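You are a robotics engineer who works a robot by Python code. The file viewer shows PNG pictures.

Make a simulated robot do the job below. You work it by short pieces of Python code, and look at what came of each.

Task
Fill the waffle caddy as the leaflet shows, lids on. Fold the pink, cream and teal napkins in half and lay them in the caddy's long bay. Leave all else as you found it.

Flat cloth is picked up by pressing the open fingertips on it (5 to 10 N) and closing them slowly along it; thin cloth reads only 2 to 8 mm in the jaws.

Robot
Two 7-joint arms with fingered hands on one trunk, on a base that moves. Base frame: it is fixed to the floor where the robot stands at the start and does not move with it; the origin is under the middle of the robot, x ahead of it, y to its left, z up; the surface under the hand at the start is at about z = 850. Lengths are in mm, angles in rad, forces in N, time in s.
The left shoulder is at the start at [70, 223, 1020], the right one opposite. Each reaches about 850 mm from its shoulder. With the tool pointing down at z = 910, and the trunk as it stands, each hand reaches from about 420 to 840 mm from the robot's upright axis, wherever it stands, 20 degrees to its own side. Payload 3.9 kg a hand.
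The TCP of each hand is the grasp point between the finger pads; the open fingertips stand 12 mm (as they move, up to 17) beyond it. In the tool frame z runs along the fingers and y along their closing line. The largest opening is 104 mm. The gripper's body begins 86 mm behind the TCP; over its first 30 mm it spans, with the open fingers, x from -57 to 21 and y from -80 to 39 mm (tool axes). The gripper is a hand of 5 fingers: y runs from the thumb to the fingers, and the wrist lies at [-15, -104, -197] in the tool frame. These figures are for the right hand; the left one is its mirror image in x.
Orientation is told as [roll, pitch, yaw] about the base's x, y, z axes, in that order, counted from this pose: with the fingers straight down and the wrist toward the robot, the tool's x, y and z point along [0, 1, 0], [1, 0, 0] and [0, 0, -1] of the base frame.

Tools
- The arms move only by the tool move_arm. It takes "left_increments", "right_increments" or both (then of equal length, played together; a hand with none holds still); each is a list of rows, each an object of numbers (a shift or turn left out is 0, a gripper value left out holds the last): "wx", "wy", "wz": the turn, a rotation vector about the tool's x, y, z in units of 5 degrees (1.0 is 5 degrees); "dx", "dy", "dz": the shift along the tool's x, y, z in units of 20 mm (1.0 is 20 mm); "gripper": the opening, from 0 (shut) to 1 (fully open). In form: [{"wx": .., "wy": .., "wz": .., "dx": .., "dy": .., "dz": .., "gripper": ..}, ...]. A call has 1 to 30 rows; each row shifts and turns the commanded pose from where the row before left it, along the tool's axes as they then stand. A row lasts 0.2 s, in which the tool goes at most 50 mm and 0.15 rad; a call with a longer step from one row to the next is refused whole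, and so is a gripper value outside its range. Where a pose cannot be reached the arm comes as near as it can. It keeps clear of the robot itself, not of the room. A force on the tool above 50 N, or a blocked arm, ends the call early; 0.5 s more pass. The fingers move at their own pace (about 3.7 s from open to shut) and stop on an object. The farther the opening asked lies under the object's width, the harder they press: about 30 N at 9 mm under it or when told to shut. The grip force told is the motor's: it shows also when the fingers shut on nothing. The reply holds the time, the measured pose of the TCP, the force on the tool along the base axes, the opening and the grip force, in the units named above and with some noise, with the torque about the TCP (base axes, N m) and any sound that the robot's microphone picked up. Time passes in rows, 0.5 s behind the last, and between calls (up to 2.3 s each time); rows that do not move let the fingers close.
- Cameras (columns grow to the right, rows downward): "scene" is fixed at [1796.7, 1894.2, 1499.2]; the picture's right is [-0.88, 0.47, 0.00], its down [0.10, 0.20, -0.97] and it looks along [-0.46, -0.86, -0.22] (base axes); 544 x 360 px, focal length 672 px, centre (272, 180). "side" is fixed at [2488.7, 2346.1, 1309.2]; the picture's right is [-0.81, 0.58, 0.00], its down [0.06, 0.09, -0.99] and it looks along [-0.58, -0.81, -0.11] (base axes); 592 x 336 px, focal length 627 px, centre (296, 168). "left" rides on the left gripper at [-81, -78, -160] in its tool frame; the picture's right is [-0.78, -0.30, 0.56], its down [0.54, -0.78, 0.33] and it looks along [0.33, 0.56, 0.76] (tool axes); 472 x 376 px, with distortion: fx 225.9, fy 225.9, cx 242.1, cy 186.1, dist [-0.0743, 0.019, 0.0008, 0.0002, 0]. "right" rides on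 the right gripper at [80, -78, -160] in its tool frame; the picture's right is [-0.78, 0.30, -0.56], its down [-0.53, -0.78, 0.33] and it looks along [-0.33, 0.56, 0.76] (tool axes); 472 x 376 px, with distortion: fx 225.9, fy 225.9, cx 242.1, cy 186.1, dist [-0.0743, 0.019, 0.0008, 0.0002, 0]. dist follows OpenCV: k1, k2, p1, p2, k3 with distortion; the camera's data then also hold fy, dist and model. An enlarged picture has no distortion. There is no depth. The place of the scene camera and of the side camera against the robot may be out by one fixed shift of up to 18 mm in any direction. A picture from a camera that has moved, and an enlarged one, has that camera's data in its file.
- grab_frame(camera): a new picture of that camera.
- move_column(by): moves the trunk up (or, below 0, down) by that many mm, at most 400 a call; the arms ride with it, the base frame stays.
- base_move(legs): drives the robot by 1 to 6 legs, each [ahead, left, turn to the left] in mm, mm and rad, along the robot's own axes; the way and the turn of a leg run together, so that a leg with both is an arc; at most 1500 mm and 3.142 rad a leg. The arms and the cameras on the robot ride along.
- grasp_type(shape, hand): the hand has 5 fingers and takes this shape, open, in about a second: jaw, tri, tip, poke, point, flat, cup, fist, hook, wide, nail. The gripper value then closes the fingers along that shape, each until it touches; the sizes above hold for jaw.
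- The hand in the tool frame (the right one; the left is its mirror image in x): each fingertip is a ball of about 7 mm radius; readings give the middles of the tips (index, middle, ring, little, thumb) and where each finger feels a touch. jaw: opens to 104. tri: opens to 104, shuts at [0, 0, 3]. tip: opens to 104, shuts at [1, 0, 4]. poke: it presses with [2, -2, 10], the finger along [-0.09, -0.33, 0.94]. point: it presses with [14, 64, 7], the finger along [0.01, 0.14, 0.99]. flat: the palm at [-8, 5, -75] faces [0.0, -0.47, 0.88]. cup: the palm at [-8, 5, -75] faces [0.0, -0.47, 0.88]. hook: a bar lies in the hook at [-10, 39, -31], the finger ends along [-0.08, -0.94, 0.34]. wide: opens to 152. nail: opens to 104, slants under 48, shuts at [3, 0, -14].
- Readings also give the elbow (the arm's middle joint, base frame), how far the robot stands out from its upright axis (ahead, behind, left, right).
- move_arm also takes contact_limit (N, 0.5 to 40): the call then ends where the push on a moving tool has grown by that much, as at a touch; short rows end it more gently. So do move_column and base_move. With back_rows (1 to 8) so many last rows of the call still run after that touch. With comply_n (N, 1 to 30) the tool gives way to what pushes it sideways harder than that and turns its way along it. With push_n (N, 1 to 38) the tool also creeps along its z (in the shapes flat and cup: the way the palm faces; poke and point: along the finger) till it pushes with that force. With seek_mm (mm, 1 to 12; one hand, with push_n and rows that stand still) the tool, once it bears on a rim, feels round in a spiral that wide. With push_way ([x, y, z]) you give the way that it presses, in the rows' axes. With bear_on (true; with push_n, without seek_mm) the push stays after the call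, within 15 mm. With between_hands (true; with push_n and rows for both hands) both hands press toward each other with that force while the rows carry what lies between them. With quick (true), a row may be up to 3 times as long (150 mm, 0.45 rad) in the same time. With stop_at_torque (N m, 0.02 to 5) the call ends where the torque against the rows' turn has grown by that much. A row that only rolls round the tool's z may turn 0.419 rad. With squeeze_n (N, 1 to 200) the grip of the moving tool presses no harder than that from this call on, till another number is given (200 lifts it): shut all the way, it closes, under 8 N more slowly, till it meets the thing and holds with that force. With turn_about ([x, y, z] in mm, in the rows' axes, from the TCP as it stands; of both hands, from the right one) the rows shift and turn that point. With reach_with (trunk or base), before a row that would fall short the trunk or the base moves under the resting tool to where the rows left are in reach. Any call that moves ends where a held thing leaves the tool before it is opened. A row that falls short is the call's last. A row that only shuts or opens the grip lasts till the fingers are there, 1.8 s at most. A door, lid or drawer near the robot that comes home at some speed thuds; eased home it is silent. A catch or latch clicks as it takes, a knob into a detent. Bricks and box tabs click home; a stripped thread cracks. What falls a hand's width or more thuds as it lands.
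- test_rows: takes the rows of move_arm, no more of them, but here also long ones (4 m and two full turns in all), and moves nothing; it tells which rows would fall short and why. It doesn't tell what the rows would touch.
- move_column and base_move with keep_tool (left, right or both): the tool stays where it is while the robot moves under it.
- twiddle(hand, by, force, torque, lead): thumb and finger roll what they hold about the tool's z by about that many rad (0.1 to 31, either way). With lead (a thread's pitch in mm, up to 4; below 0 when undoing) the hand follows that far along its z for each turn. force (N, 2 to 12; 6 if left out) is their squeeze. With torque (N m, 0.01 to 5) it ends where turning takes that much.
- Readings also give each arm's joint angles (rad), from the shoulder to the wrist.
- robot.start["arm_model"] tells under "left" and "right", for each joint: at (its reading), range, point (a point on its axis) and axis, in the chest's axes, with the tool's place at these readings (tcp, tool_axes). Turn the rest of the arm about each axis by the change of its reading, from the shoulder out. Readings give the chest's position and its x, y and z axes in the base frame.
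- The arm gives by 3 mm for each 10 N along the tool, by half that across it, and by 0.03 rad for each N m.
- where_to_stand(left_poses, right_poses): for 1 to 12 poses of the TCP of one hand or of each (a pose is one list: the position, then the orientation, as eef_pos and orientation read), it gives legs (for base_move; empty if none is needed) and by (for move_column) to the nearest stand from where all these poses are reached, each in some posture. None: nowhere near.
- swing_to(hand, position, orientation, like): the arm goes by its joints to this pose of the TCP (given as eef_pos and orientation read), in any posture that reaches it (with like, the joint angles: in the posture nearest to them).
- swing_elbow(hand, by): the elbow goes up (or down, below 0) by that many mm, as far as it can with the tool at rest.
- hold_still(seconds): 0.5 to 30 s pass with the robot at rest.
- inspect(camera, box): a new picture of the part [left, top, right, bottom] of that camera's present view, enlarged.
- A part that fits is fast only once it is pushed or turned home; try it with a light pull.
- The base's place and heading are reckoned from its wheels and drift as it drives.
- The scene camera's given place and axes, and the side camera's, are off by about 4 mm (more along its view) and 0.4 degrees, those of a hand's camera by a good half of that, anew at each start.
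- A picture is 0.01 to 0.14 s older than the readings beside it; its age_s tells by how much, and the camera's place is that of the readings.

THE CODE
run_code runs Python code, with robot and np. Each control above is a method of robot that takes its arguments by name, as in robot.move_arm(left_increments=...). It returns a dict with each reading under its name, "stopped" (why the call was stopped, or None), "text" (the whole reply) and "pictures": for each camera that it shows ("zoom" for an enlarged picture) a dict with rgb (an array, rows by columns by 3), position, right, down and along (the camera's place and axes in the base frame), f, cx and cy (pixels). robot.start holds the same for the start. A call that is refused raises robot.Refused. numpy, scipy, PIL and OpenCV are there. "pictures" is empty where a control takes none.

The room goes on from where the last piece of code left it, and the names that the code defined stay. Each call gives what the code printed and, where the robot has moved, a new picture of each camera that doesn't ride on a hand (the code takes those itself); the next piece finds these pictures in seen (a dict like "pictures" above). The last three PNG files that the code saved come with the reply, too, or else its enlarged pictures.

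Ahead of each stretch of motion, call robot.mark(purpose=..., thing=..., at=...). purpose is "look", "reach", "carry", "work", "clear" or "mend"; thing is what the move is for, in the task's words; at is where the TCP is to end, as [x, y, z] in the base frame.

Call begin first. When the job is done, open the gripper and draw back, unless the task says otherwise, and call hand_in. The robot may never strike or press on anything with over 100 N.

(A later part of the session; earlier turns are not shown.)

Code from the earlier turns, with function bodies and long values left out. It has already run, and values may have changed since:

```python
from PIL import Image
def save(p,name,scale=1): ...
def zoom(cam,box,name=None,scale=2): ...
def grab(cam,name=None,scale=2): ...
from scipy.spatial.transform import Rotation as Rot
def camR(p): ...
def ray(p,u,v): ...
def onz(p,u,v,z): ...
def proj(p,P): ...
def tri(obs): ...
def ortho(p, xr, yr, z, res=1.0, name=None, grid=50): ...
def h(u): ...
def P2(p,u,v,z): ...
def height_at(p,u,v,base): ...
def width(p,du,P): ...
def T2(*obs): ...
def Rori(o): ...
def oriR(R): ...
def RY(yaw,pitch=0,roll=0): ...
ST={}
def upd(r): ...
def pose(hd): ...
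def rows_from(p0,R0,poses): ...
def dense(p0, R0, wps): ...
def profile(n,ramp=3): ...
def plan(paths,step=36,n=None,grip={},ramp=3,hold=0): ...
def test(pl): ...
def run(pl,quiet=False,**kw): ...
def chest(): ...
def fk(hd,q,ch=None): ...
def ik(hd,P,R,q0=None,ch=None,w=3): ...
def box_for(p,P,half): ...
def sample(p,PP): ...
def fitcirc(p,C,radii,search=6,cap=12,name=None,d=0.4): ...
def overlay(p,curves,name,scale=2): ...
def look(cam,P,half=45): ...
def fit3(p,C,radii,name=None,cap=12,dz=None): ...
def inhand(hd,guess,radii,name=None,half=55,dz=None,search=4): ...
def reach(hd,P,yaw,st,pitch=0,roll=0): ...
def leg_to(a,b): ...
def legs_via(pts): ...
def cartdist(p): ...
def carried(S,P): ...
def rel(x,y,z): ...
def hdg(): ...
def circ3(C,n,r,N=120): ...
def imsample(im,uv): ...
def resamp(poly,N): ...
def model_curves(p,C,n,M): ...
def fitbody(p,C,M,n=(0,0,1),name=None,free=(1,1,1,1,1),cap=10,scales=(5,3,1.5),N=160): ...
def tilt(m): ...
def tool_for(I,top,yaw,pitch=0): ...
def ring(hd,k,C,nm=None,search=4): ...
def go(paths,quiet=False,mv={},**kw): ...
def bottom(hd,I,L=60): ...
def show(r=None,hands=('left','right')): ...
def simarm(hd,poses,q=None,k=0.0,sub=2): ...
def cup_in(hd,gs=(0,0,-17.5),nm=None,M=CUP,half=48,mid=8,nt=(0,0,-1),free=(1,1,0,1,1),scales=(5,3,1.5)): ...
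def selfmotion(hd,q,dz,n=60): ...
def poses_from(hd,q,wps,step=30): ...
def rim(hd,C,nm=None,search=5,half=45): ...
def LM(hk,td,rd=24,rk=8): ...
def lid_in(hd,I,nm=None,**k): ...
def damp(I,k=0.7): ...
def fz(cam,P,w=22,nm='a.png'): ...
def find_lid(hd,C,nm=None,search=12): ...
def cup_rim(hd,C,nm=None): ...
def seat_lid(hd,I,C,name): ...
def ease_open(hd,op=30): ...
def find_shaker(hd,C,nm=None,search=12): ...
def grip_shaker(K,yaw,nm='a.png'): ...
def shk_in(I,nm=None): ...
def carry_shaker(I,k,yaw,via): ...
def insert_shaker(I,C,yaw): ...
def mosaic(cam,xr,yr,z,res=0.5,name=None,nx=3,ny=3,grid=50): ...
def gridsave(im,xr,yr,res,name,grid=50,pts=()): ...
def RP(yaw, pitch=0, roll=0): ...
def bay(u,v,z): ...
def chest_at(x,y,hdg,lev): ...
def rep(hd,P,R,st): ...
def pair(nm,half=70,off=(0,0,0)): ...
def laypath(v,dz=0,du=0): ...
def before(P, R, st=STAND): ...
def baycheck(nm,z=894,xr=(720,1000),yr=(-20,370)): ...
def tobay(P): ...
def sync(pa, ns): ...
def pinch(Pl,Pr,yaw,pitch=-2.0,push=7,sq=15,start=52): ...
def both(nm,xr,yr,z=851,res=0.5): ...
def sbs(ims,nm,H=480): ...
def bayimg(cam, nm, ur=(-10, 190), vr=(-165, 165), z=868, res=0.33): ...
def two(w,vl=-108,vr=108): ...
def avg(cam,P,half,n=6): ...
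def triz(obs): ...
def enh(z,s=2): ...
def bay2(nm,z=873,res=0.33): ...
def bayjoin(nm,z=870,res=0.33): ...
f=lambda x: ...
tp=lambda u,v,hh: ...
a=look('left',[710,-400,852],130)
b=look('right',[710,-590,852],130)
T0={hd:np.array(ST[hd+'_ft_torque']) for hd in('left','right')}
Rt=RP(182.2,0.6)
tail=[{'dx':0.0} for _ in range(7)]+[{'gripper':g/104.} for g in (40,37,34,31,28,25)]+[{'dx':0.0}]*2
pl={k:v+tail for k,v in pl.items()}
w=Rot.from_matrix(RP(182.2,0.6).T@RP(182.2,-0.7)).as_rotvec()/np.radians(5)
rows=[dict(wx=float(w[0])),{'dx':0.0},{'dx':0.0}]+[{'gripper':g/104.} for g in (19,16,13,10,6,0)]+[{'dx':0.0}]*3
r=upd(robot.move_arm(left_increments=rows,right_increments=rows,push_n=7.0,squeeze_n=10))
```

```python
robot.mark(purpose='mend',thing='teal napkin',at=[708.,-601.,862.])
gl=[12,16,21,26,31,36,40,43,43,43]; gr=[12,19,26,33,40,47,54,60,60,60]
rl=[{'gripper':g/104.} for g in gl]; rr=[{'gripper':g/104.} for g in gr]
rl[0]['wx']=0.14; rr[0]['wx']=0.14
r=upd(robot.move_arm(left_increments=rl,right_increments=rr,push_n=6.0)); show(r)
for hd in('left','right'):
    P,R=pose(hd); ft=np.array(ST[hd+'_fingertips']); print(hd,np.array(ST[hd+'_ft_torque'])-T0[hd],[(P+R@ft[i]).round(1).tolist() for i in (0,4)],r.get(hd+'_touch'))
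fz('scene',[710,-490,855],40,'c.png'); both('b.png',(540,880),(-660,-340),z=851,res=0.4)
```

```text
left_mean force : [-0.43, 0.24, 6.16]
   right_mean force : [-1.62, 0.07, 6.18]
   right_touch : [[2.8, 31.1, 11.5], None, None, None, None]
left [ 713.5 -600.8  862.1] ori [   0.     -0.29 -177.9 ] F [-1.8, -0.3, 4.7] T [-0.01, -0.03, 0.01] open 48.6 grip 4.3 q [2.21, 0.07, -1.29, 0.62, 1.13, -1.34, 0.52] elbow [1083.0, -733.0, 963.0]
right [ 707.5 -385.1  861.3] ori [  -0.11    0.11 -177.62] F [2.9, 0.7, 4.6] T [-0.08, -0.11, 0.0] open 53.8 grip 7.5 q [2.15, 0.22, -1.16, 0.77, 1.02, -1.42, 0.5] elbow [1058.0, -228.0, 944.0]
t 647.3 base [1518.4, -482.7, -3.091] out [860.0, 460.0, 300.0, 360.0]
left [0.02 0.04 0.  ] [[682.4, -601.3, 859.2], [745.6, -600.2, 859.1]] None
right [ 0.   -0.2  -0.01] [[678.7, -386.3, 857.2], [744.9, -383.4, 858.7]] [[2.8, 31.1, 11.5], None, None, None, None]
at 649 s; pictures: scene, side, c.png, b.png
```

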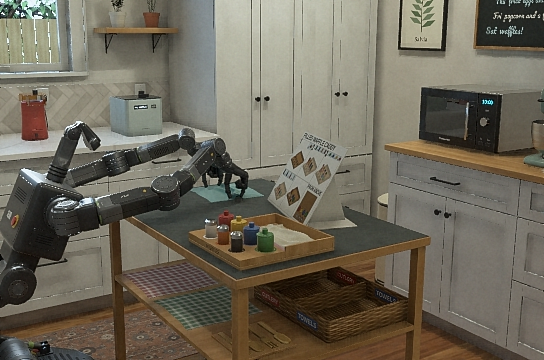

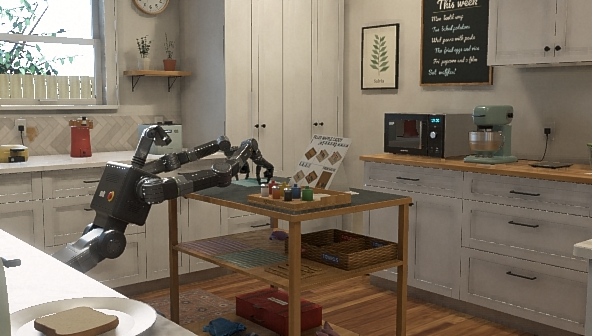

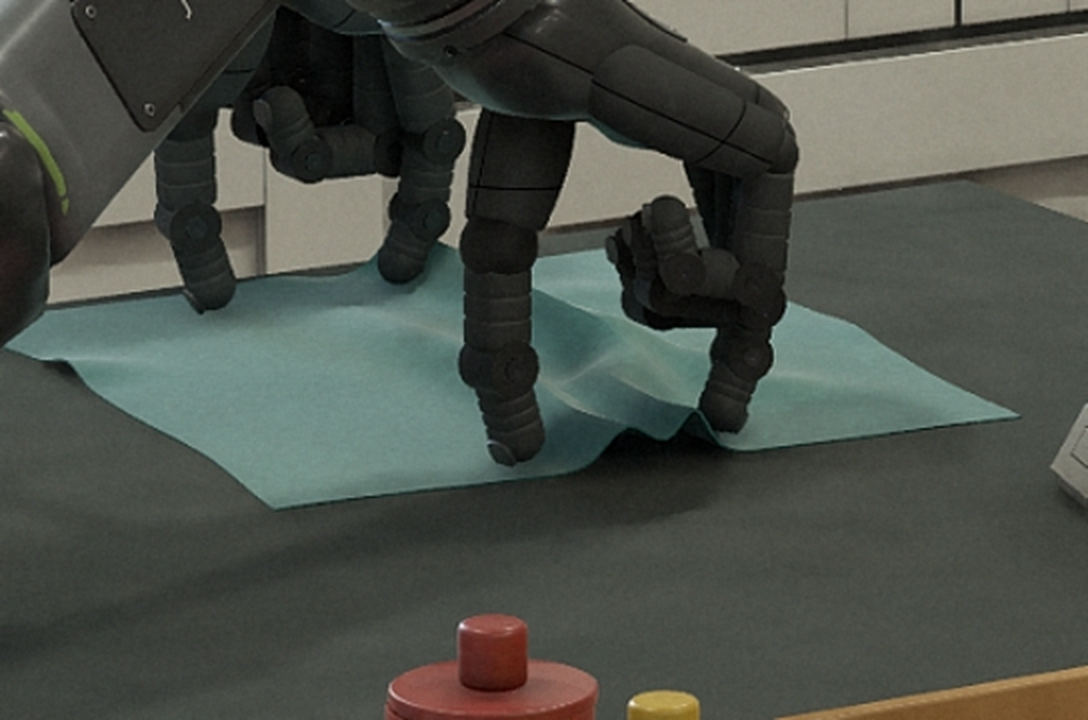

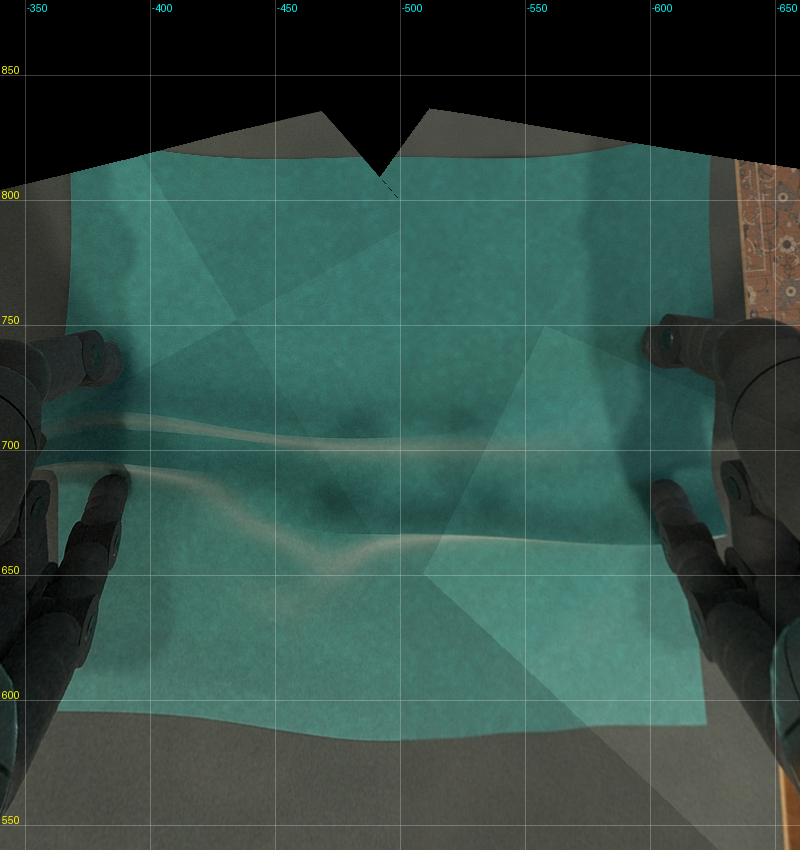

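```python
robot.mark(purpose='mend',thing='teal napkin',at=[842.,-598.,862.])
PL,RL=pose('left'); PR,RR=pose('right'); Rt=RP(182,0.3)
pl=sync({'left':[(PL+[3,0,24],RL,45),(np.array([780,-598,884.]),Rt,30),(np.array([794,-598,866.]),Rt,28)],
         'right':[(PR+[3,0,24],RR,50),(np.array([777,-390,884.]),Rt,30),(np.array([791,-390,866.]),Rt,28)]},[2,4,3])
t=robot.test_rows(**pl)['text']; print(t[:30]); r=run(pl,quiet=True)
PL,RL=pose('left'); PR,RR=pose('right')
pl=sync({'left':[(PL+[50,0,0],Rt)],'right':[(PR+[52,0,0],Rt)]},[10])
pl={k:[{'dx':0.0} for _ in range(5)]+v for k,v in pl.items()}
r=upd(robot.move_arm(**pl,push_n=5.0)); show(r)
fz('scene',[750,-490,855],44,'c.png'); both('b.png',(580,920),(-660,-340),z=851,res=0.4)
```

```text
every row is in reach
left fin
   right_touch : [[2.2, 23.2, 13.3], None, None, None, None]
left [ 843.2 -598.9  862.1] ori [   0.      0.17 -177.67] F [-3.1, 0.5, 5.0] T [-0.01, 0.08, 0.0] open 29.1 grip 0.0 q [2.17, 0.42, -1.26, 1.48, 1.13, -1.62, 0.97] elbow [1107.0, -842.0, 946.0]
right [ 840.1 -390.3  862.2] ori [   0.29   -0.29 -178.19] F [-2.1, 0.1, 6.4] T [-0.14, 0.27, 0.02] open 22.1 grip 0.0 q [2.06, 0.51, -1.1, 1.57, 1.05, -1.71, 0.92] elbow [1078.0, -138.0, 916.0]
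t 655.0 base [1518.3, -482.7, -3.091] out [720.0, 460.0, 410.0, 440.0]
at 655 s; pictures: scene, side, c.png, b.png
```

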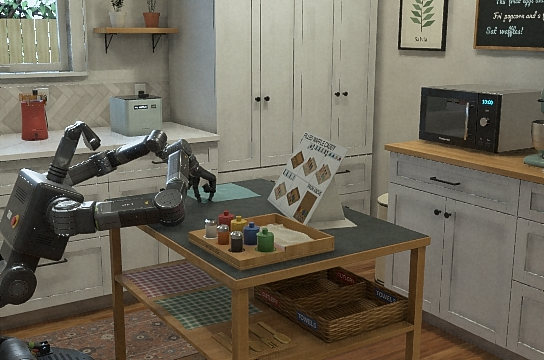

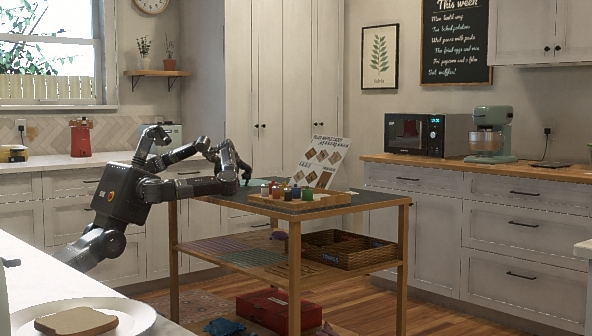

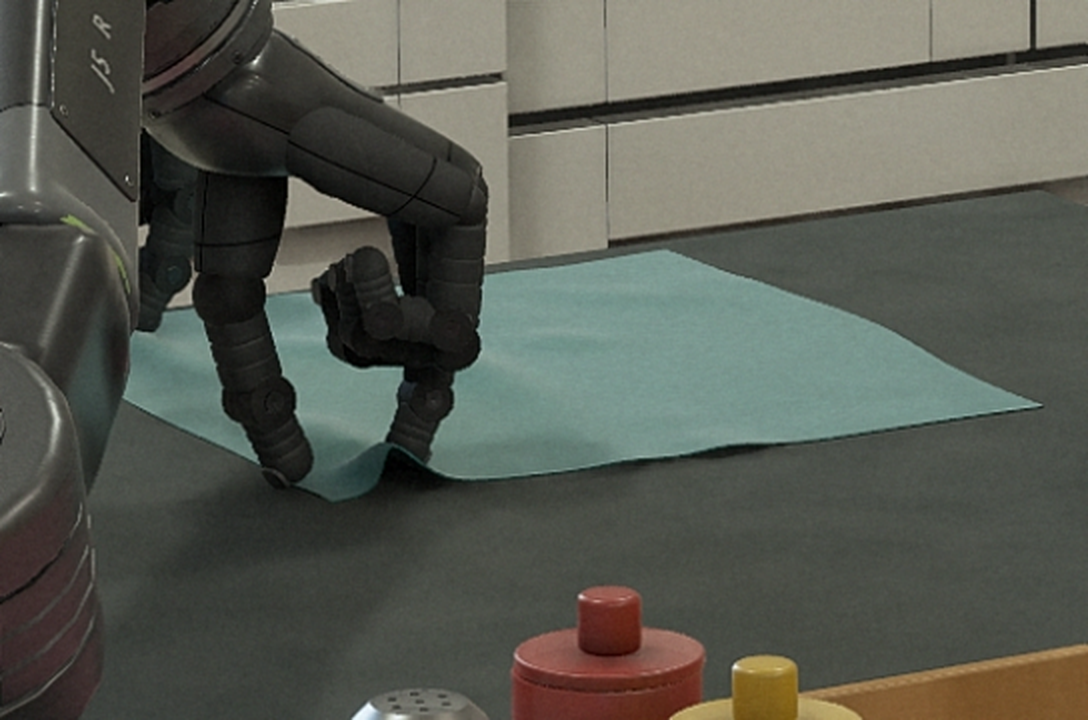

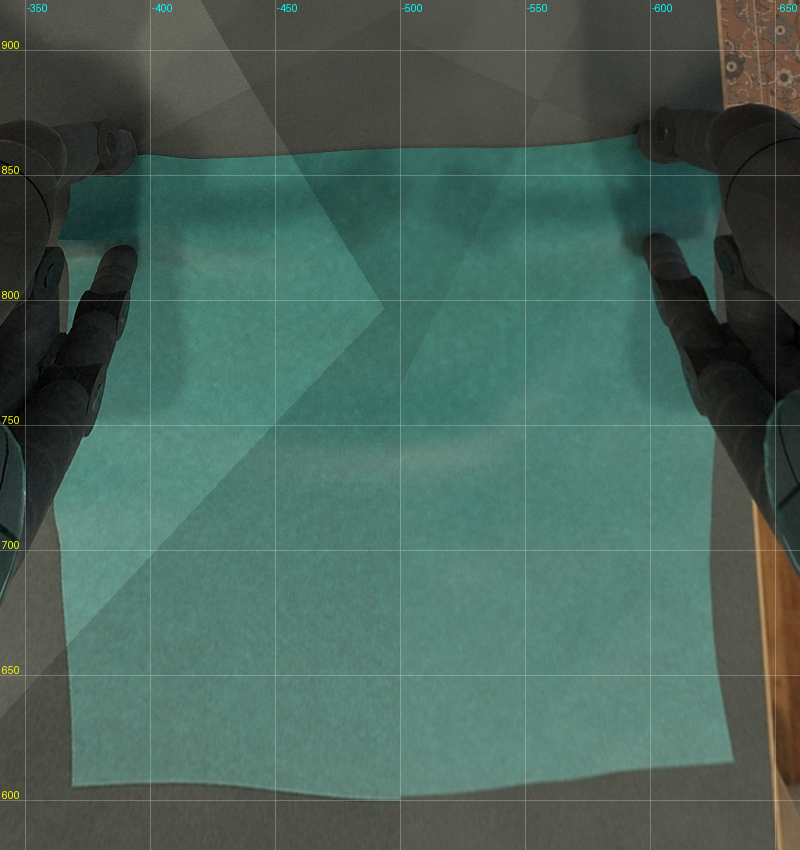

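```python
robot.mark(purpose='mend',thing='teal napkin',at=[740.,-601.,862.])
PL,RL=pose('left'); PR,RR=pose('right'); Rt=RP(182.1,0.1)
pl=sync({'left':[(PL+[0,0,26],RL,30),(np.array([755,-601,886.]),Rt,28),(np.array([740,-601,869.]),Rt,28)],
         'right':[(PR+[0,0,26],RR,30),(np.array([747,-387,886.]),Rt,28),(np.array([732,-387,868.]),Rt,28)]},[2,4,3])
t=robot.test_rows(**pl)['text']; print(t[:30]); r=run(pl)
T0={hd:np.array(ST[hd+'_ft_torque']) for hd in('left','right')}
for hd in('left','right'):
    P,R=pose(hd); ft=np.array(ST[hd+'_fingertips']); print(hd,[(P+R@ft[i]).round(1).tolist() for i in (0,4)])
both('b.png',(580,920),(-660,-340),z=851,res=0.4)
```

```text
every row is in reach
left fin
left [ 740.5 -599.4  866.3] ori [   0.      0.29 -178.42] F [-0.6, 0.1, 0.1] T [-0.01, -0.08, 0.01] open 27.6 grip 0.0 q [2.18, 0.17, -1.25, 0.86, 1.09, -1.44, 0.62] elbow [1086.0, -765.0, 955.0]
right [ 732.6 -387.2  862.8] ori [  -0.4     0.69 -177.62] F [0.2, 0.5, -0.7] T [-0.08, 0.08, 0.01] open 25.2 grip 0.1 q [2.11, 0.29, -1.11, 0.96, 0.99, -1.52, 0.58] elbow [1059.0, -207.0, 934.0]
t 657.6 base [1518.3, -482.7, -3.091] out [830.0, 460.0, 340.0, 380.0]
left [[719.7, -600.3, 862.0], [762.9, -598.8, 863.2]]
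right [[712.0, -388.0, 858.7], [754.3, -385.8, 860.2]]
at 658 s; pictures: scene, side, b.png
```

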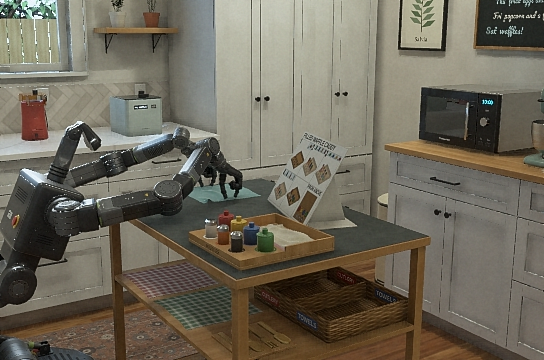

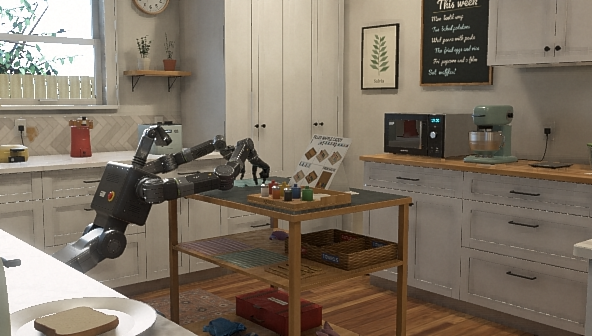

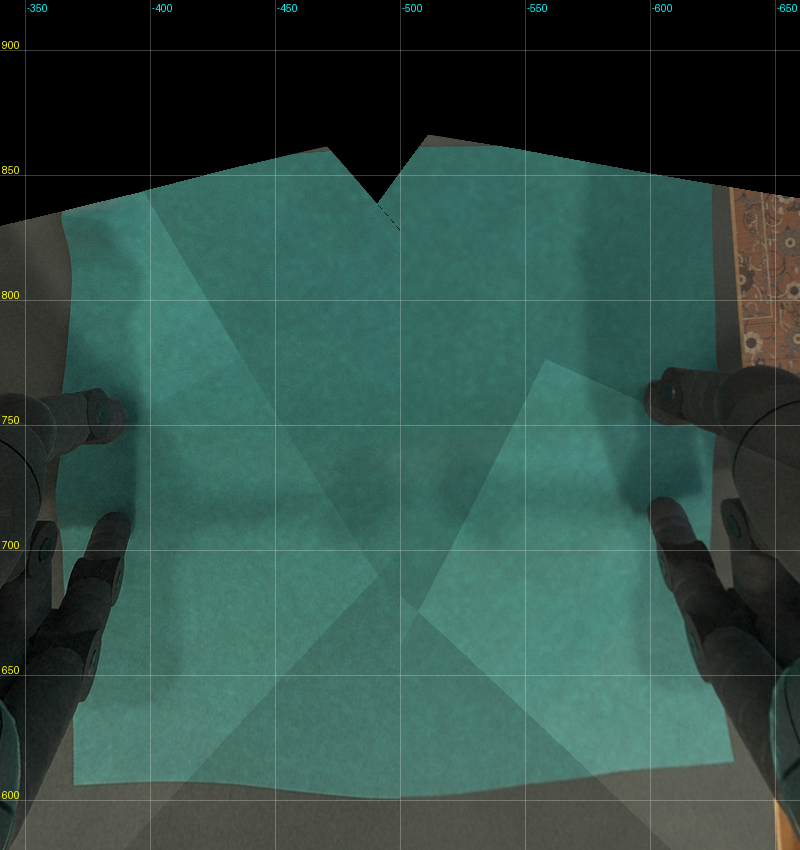

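```python
robot.mark(purpose='work',thing='teal napkin',at=[732.,-601.,861.])
cl=[{'gripper':g/104.,'dy':1.4/20} for g in (24,21,18,15,12)]+[{'dx':0.0}]*2
rl=[{'dz':2.5/20}]+[{'dx':0.0}]*5+cl; rr=[{'dx':0.0}]*6+cl
r=upd(robot.move_arm(left_increments=rl,right_increments=rr,push_n=8.0,squeeze_n=7)); show(r)
for hd in('left','right'):
    P,R=pose(hd); ft=np.array(ST[hd+'_fingertips']); print(hd,np.array(ST[hd+'_ft_torque'])-T0[hd],[(P+R@ft[i]).round(1).tolist() for i in (0,4)],r.get(hd+'_touch'))
pair('a.png',55); fz('scene',[740,-490,855],42,'c.png'); both('b.png',(580,900),(-660,-340),z=851,res=0.42)
```

```text
left_mean force : [-2.26, 0.06, 6.57]
   left_touch : [[-2.6, 5.5, 7.4], None, None, None, None]
   right_mean force : [-1.52, 0.3, 7.61]
   right_touch : [[3.5, 10.2, 10.4], None, None, None, None]
left [ 733.3 -600.6  860. ] ori [  -0.17   -0.17 -178.19] F [-3.4, -0.1, 7.9] T [0.02, 0.05, 0.01] open 14.3 grip 7.0 q [2.17, 0.16, -1.25, 0.82, 1.08, -1.41, 0.61] elbow [1084.0, -761.0, 951.0]
right [ 725.4 -387.4  860.2] ori [  -0.17    0.11 -177.62] F [-1.6, 0.6, 9.2] T [-0.14, 0.23, -0.01] open 12.5 grip 4.9 q [2.1, 0.27, -1.11, 0.92, 0.98, -1.48, 0.56] elbow [1058.0, -212.0, 932.0]
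t 660.8 base [1518.3, -482.7, -3.091] out [830.0, 460.0, 330.0, 370.0]
left [0.03 0.13 0.  ] [[726.0, -598.5, 858.0], [739.5, -599.5, 859.5]] [[-2.6, 5.5, 7.4], None, None, None, None]
right [-0.06  0.15 -0.02] [[717.0, -389.0, 857.9], [733.4, -388.4, 859.2]] [[3.5, 10.2, 10.4], None, None, None, None]
at 661 s; pictures: scene, side, a.png, c.png, b.png
```

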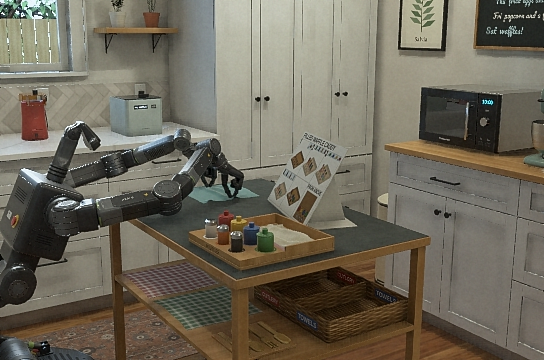

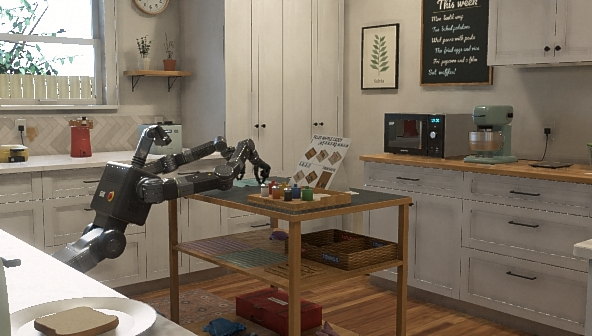

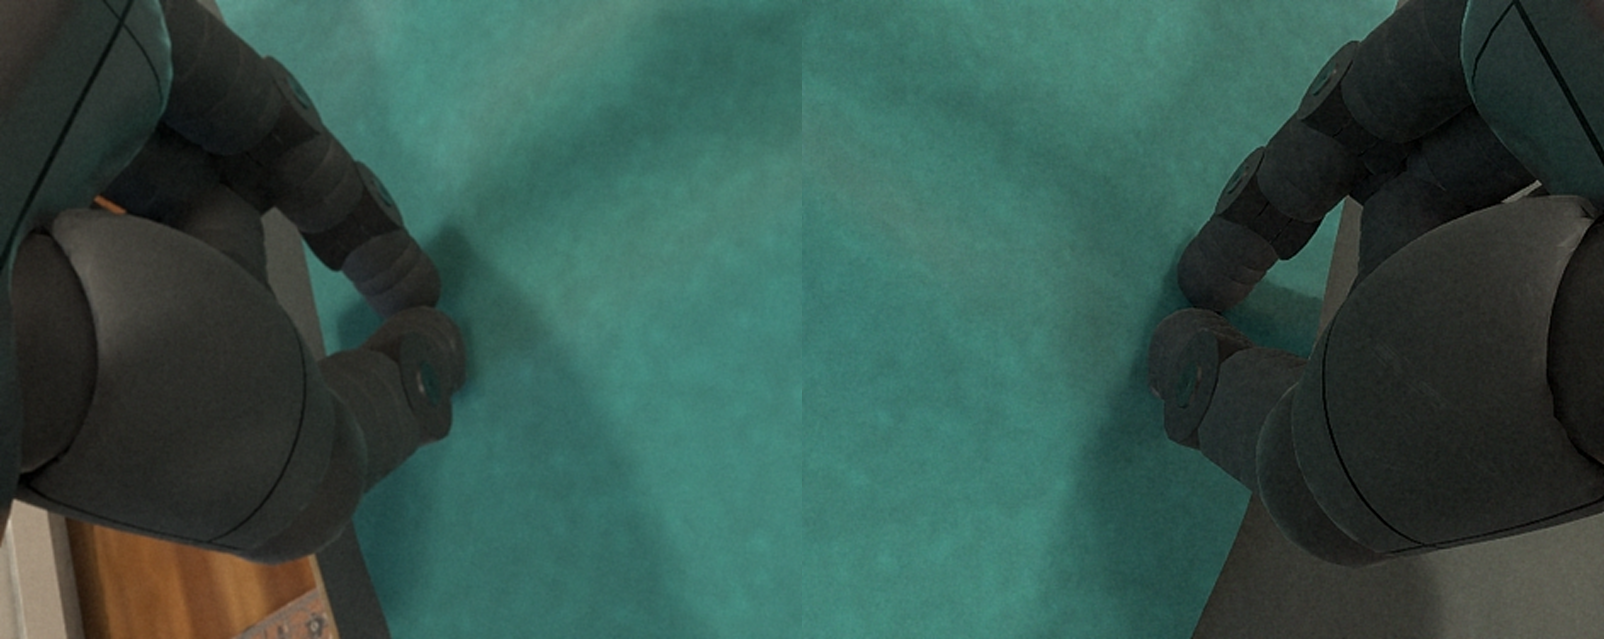

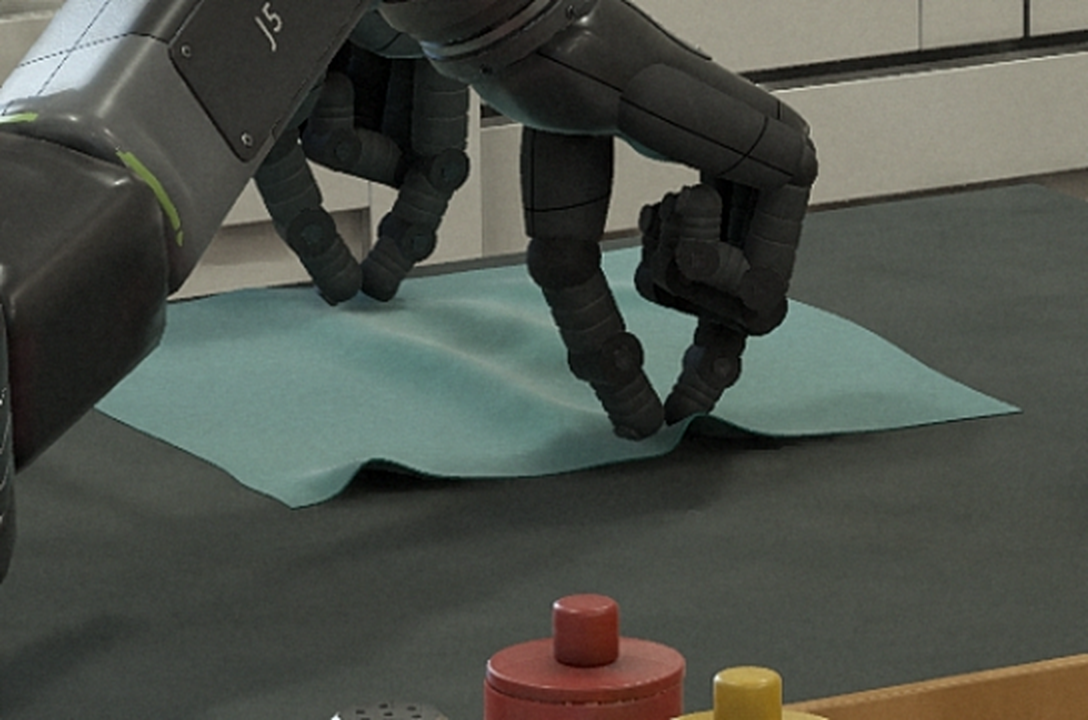

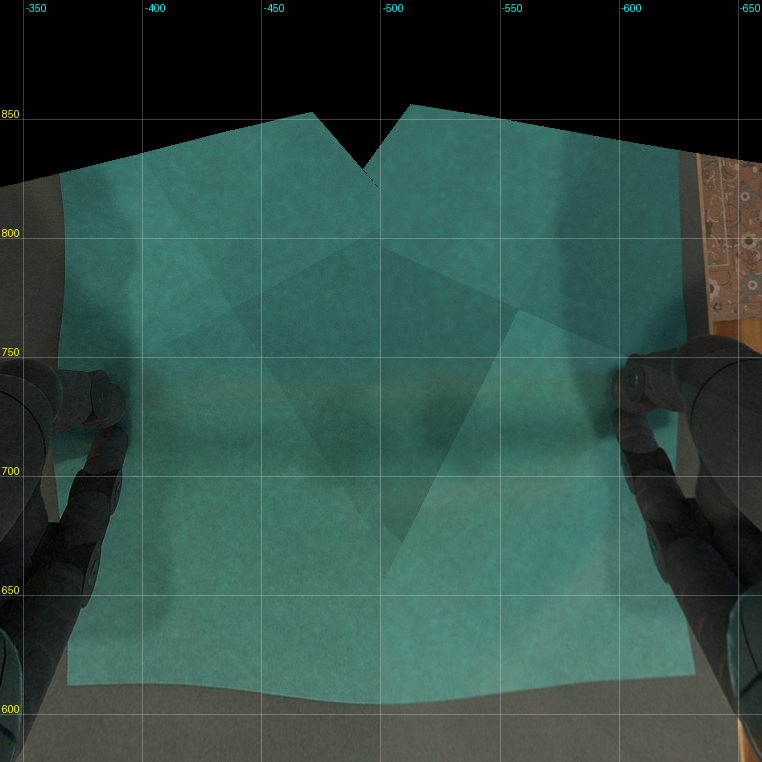

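```python
robot.mark(purpose='mend',thing='teal napkin',at=[769.,-601.,861.])
PL,RL=pose('left'); PR,RR=pose('right'); Rt=RP(182.1,0.4)
up=[{'dz':-5/20},{'dz':-5/20}]
r=upd(robot.move_arm(left_increments=up,right_increments=up))
pl=sync({'left':[(np.array([748,-601,872.]),Rt,42),(np.array([756.5,-601,869.]),Rt,42),(np.array([756.5,-601,867.]),Rt,42)],
         'right':[(np.array([743,-387,872.]),Rt,42),(np.array([752.5,-387,869.]),Rt,42),(np.array([752.5,-387,867.]),Rt,42)]},[3,2,1])
r=run(pl)
T0={hd:np.array(ST[hd+'_ft_torque']) for hd in('left','right')}
for hd in('left','right'):
    P,R=pose(hd); ft=np.array(ST[hd+'_fingertips']); print(hd,[(P+R@ft[i]).round(1).tolist() for i in (0,4)])
both('b.png',(580,920),(-660,-340),z=851,res=0.4); fz('scene',[740,-490,855],42,'c.png')
```

```text
left [ 757.7 -600.7  867.4] ori [   0.      0.29 -177.79] F [-0.6, 0.0, 0.2] T [0.0, -0.09, -0.01] open 39.8 grip 0.1 q [2.17, 0.22, -1.23, 0.99, 1.07, -1.49, 0.7] elbow [1088.0, -782.0, 950.0]
right [ 752.8 -386.8  867.4] ori [   0.11    0.4  -177.67] F [0.4, 0.6, -0.3] T [-0.1, 0.07, 0.02] open 42.4 grip 0.0 q [2.09, 0.34, -1.09, 1.1, 0.98, -1.57, 0.65] elbow [1062.0, -190.0, 927.0]
t 664.3 base [1518.3, -482.7, -3.091] out [810.0, 460.0, 360.0, 400.0]
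left [[728.9, -601.7, 863.3], [786.0, -599.5, 865.1]]
right [[724.6, -387.3, 863.4], [781.9, -385.9, 864.4]]
at 664 s; pictures: scene, side, b.png, c.png
```

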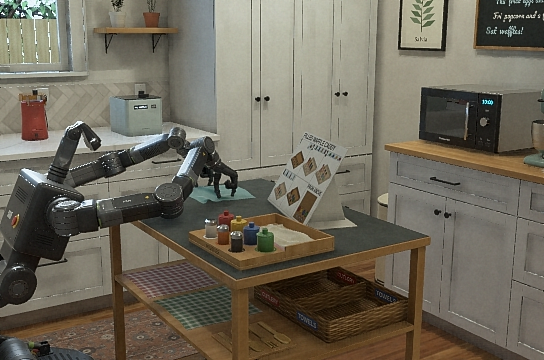

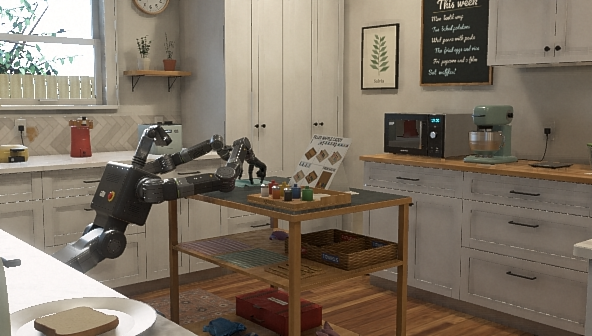

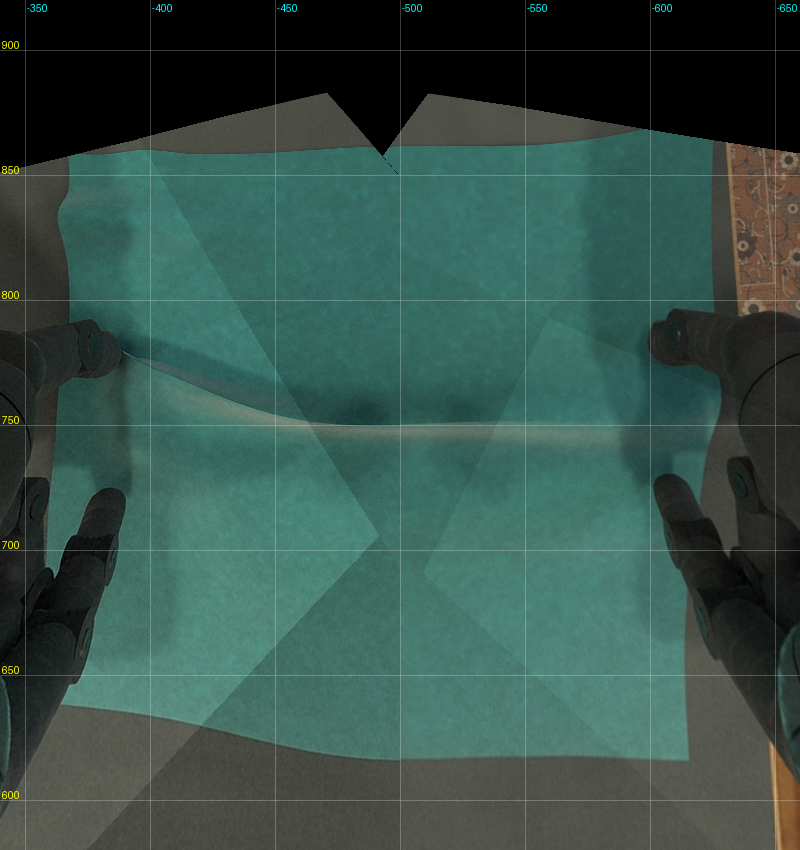

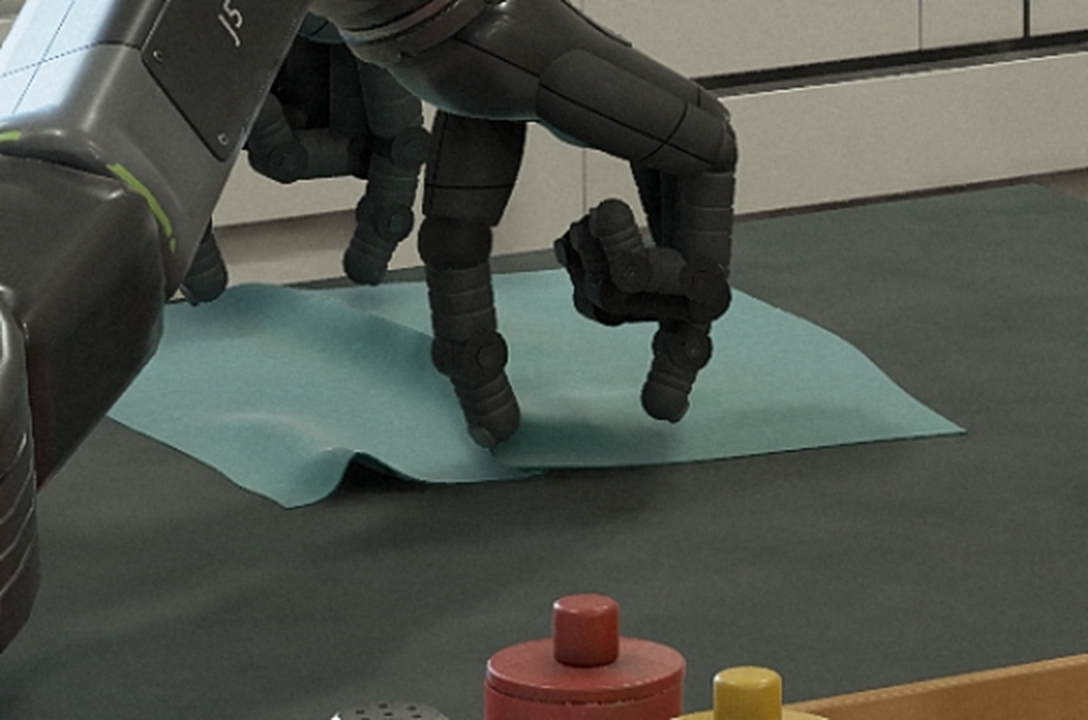

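```python
robot.mark(purpose='mend',thing='teal napkin',at=[880.,-598.,900.])
r=upd(robot.move_column(by=100)); show(r); print(r['trunk travel left (down, up)'])
both('b.png',(580,920),(-660,-340),z=851,res=0.4); fz('scene',[760,-490,855],42,'c.png')
```

```text
left [ 755.2 -600.7  964.5] ori [   0.23    0.57 -177.9 ] F [0.1, 0.1, 0.3] T [-0.01, 0.0, -0.01] open 39.8 grip 0.1 q [1.85, -0.04, -0.71, 0.52, 0.56, -1.42, 0.36] elbow [1130.0, -697.0, 1049.0]
right [ 751.  -387.1  964.2] ori [  -0.17    0.29 -177.67] F [0.0, 0.8, -0.7] T [-0.12, 0.05, 0.03] open 42.4 grip 0.0 q [1.76, 0.09, -0.66, 0.74, 0.55, -1.51, 0.36] elbow [1105.0, -262.0, 1023.0]
t 666.2 base [1518.2, -482.7, -3.091] out [820.0, 430.0, 280.0, 320.0]
[-144.0, 248.0]
at 666 s; pictures: scene, side, b.png, c.png
```

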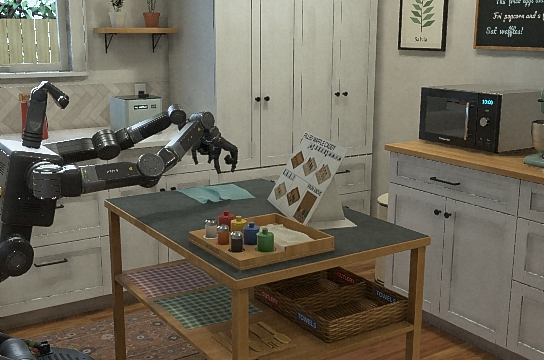

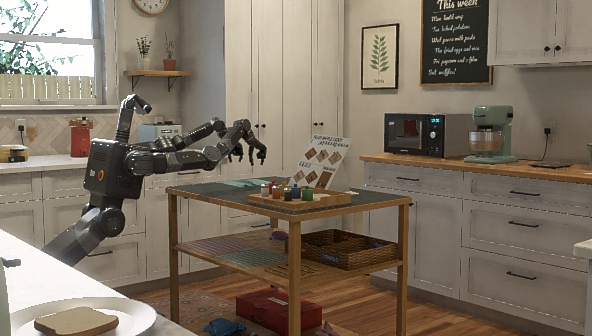

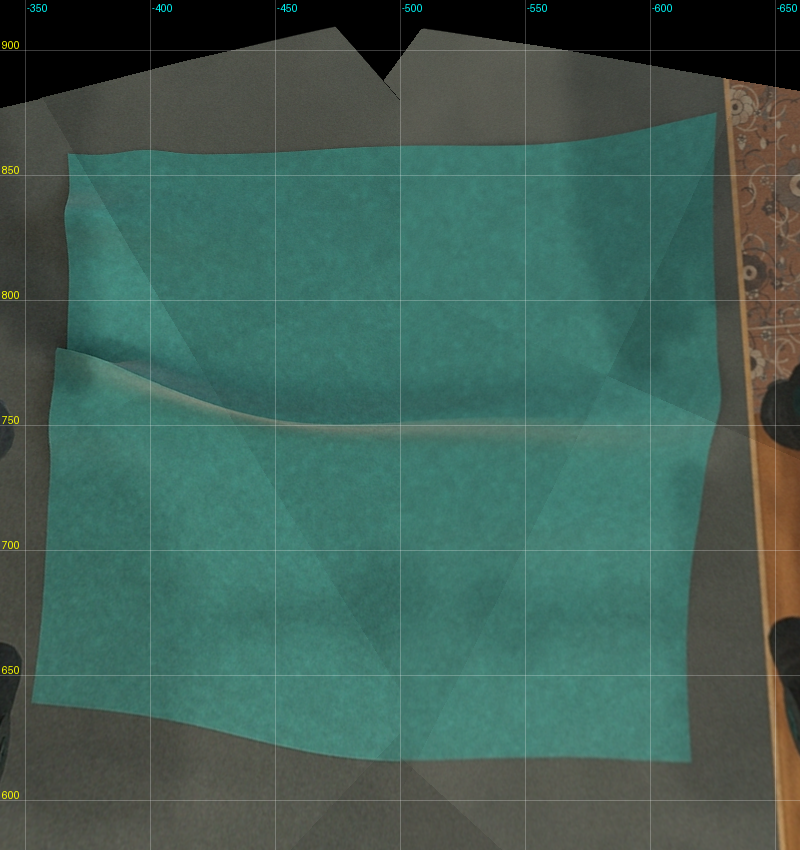

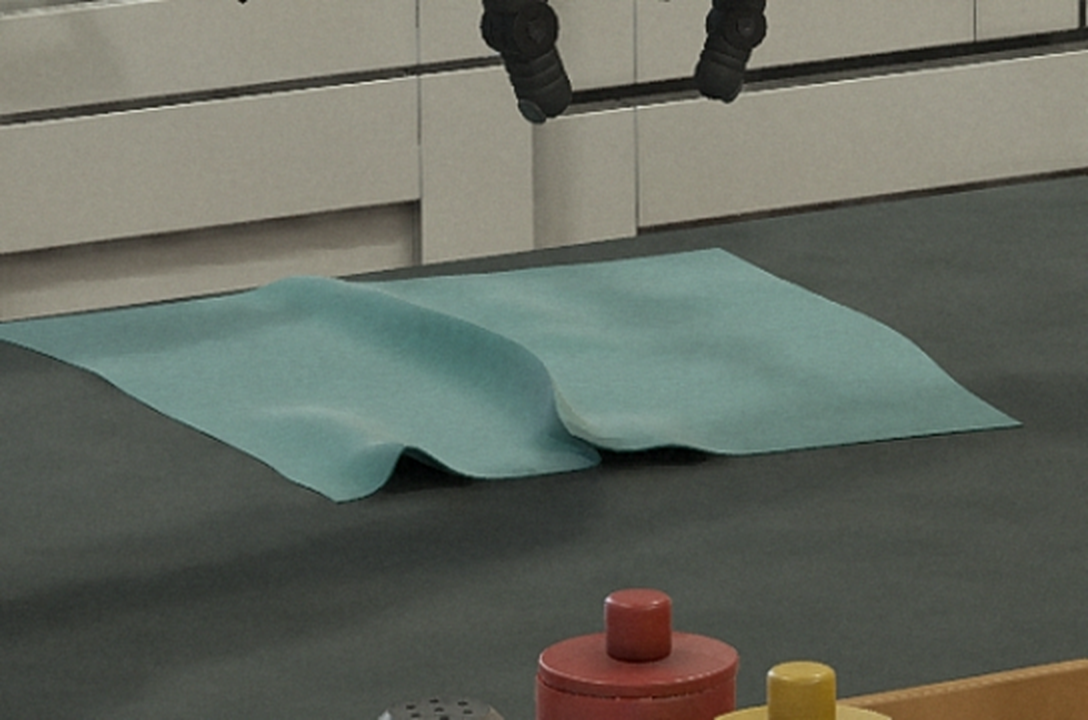

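```python
Rt=RP(182,3)
robot.mark(purpose='mend',thing='teal napkin',at=[925.,-593.,862.])
pl=sync({'left':[(np.array([868,-598,895.]),Rt,28),(np.array([879,-598,868.]),Rt,28)],
         'right':[(np.array([860,-390,895.]),Rt,28),(np.array([870,-390,868.]),Rt,28)]},[5,3])
t=robot.test_rows(**pl)['text']; print(t[:30]); r=run(pl)
PL,RL=pose('left'); PR,RR=pose('right')
pl=sync({'left':[(PL+[45,6,0],RL)],'right':[(PR+[48,6,0],RR)]},[9])
pl={k:[{'dx':0.0} for _ in range(5)]+v for k,v in pl.items()}
r=upd(robot.move_arm(**pl,push_n=4.0)); show(r)
fz('scene',[780,-490,855],44,'c.png'); both('b.png',(610,950),(-660,-340),z=851,res=0.4)
```

```text
every row is in reach
left fin
STOPPED: stopped in row 8 (right hand): the arm was blocked (forearm on something outside); the commanded pose is now the measured one
   the right forearm leant on something, up to 67 N : 
   hardest press of base, trunk or arm so far : 64 N
   stops so far : 1
   stopped in row 8 (right hand) : the arm was blocked (forearm on something outside); the commanded pose is now the measured one
left [ 876.9 -599.   886.3] ori [  -0.29    2.98 -177.67] F [-0.1, 0.0, 0.1] T [0.01, -0.02, 0.01] open 27.8 grip 0.0 q [1.48, 0.27, -0.83, 1.46, 0.66, -1.74, 0.75] elbow [1152.0, -799.0, 932.0]
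right [ 865.  -390.5  894.5] ori [   0.23    1.72 -177.9 ] F [0.4, 0.8, -0.7] T [-0.13, 0.1, 0.01] open 29.4 grip 0.1 q [1.45, 0.35, -0.76, 1.52, 0.65, -1.76, 0.71] elbow [1127.0, -181.0, 925.0]
t 669.1 base [1514.0, -480.2, -3.09] out [690.0, 430.0, 370.0, 400.0]
STOPPED: stopped in row 9 (right hand): the arm was blocked (forearm on something outside); the commanded pose is now the measured one
   the right forearm leant on something, up to 74 N : 
   hardest press of base, trunk or arm so far : 73 N
   stops so far : 2
   stopped in row 9 (right hand) : the arm was blocked (forearm on something outside); the commanded pose is now the measured one
left [ 889.1 -599.6  874.4] ori [  -0.29    2.98 -177.62] F [-0.5, 0.2, 0.0] T [-0.02, -0.07, 0.0] open 27.8 grip 0.1 q [1.44, 0.29, -0.83, 1.52, 0.65, -1.75, 0.78] elbow [1157.0, -805.1, 920.0]
right [ 876.2 -391.9  890.2] ori [   0.      0.57 -177.67] F [0.4, 0.5, -0.8] T [-0.09, 0.09, 0.0] open 29.4 grip 0.1 q [1.42, 0.36, -0.75, 1.59, 0.63, -1.78, 0.73] elbow [1131.0, -175.0, 916.0]
t 672.2 base [1513.7, -480.3, -3.088] out [680.0, 430.0, 380.0, 400.0]
at 672 s; hardest press of base, trunk or arm so far: 73 N; pictures: scene, side, c.png, b.png
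```

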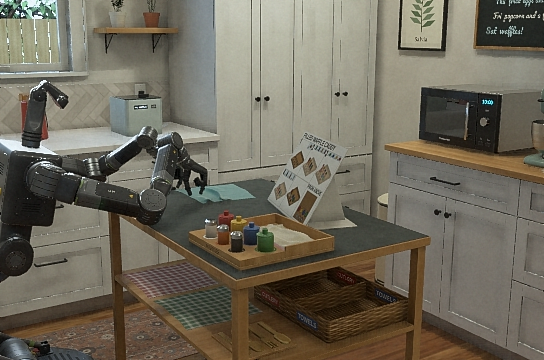

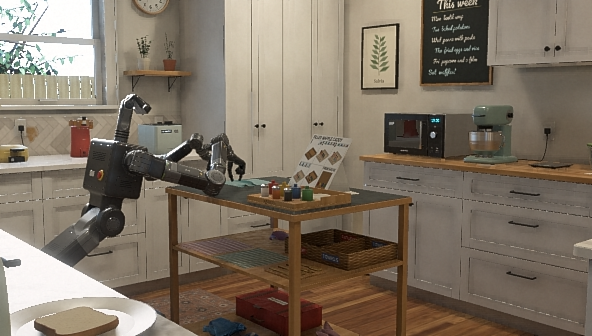

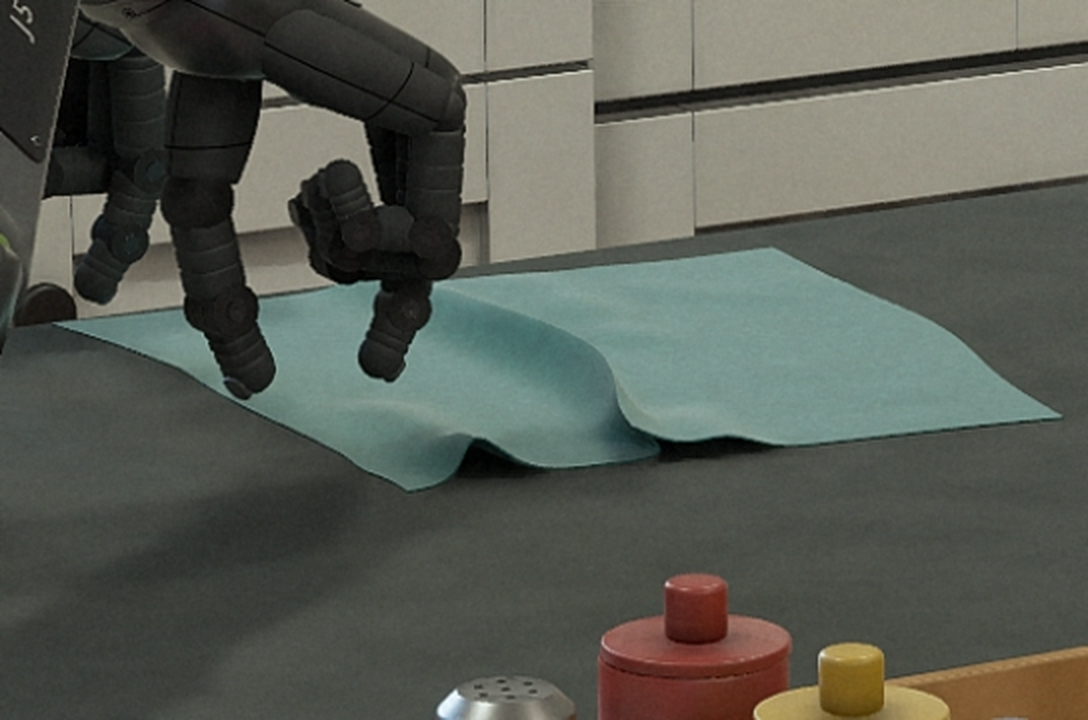

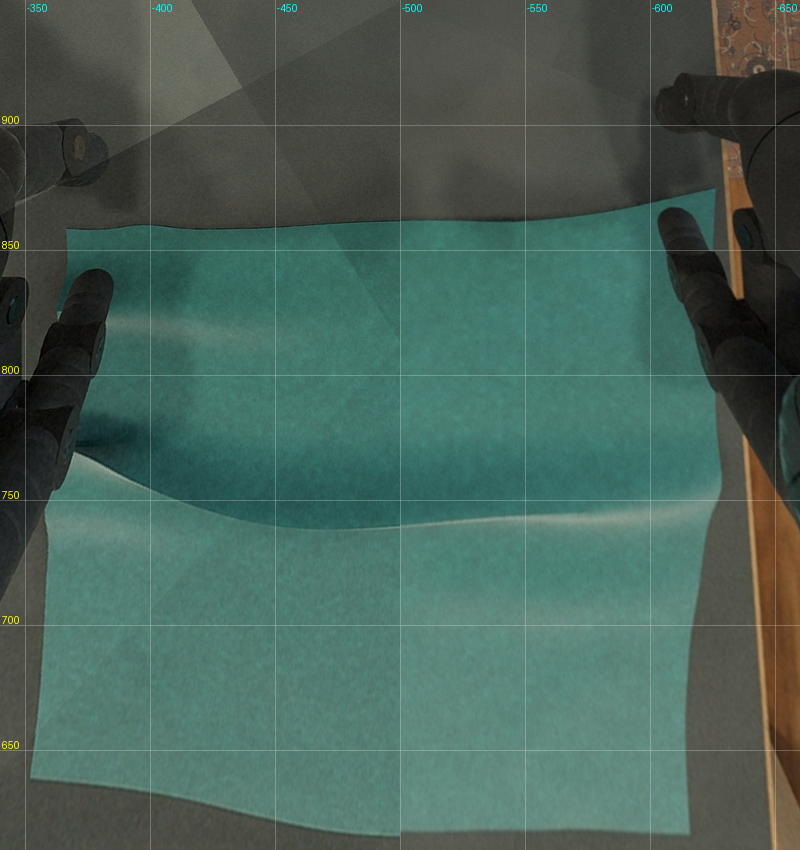

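```python
robot.mark(purpose='mend',thing='right arm off the cart',at=[float(x) for x in pose('right')[0]])
r=upd(robot.swing_elbow(hand='right',by=130)); show(r)
if not r['stopped']:
    r=upd(robot.swing_elbow(hand='left',by=110)); show(r)
fz('scene',[930,170,900],50,'a.png'); fz('side',[930,170,900],36,'b.png'); fz('side',[1100,-200,900],60,'c.png')
```

```text
the right forearm leant on something, up to 7 N : 
   hardest press of base, trunk or arm so far : 73 N
   stops so far : 2
left [ 888.9 -599.2  874.2] ori [  -0.29    2.98 -177.62] F [-0.5, 0.1, 0.3] T [0.0, -0.07, 0.0] open 27.8 grip 0.0 q [1.44, 0.29, -0.83, 1.53, 0.65, -1.76, 0.78] elbow [1157.0, -805.0, 919.0]
right [ 876.2 -392.   890.3] ori [   0.      0.69 -177.67] F [0.4, 0.6, -0.7] T [-0.1, 0.1, 0.01] open 29.4 grip 0.1 q [1.9, 0.58, -1.49, 1.6, 1.12, -1.38, 1.06] elbow [1138.0, -118.0, 1047.0]
t 673.7 base [1513.5, -480.4, -3.088] out [680.0, 430.0, 380.0, 450.0]
   hardest press of base, trunk or arm so far : 73 N
   stops so far : 2
left [ 888.5 -598.8  873.8] ori [  -0.29    2.98 -177.5 ] F [-0.7, 0.1, 0.0] T [-0.01, -0.08, 0.0] open 27.8 grip 0.1 q [1.83, 0.46, -1.44, 1.52, 1.09, -1.42, 1.06] elbow [1162.0, -853.0, 1031.0]
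right [ 875.9 -392.   890.3] ori [   0.11    0.69 -177.67] F [0.5, 0.7, -0.7] T [-0.12, 0.12, 0.02] open 29.4 grip 0.1 q [1.9, 0.58, -1.49, 1.59, 1.11, -1.38, 1.06] elbow [1139.0, -118.0, 1047.0]
t 675.1 base [1513.5, -480.4, -3.088] out [680.0, 430.0, 420.0, 450.0]
at 675 s; hardest press of base, trunk or arm so far: 73 N; pictures: scene, side, a.png, b.png, c.png
```

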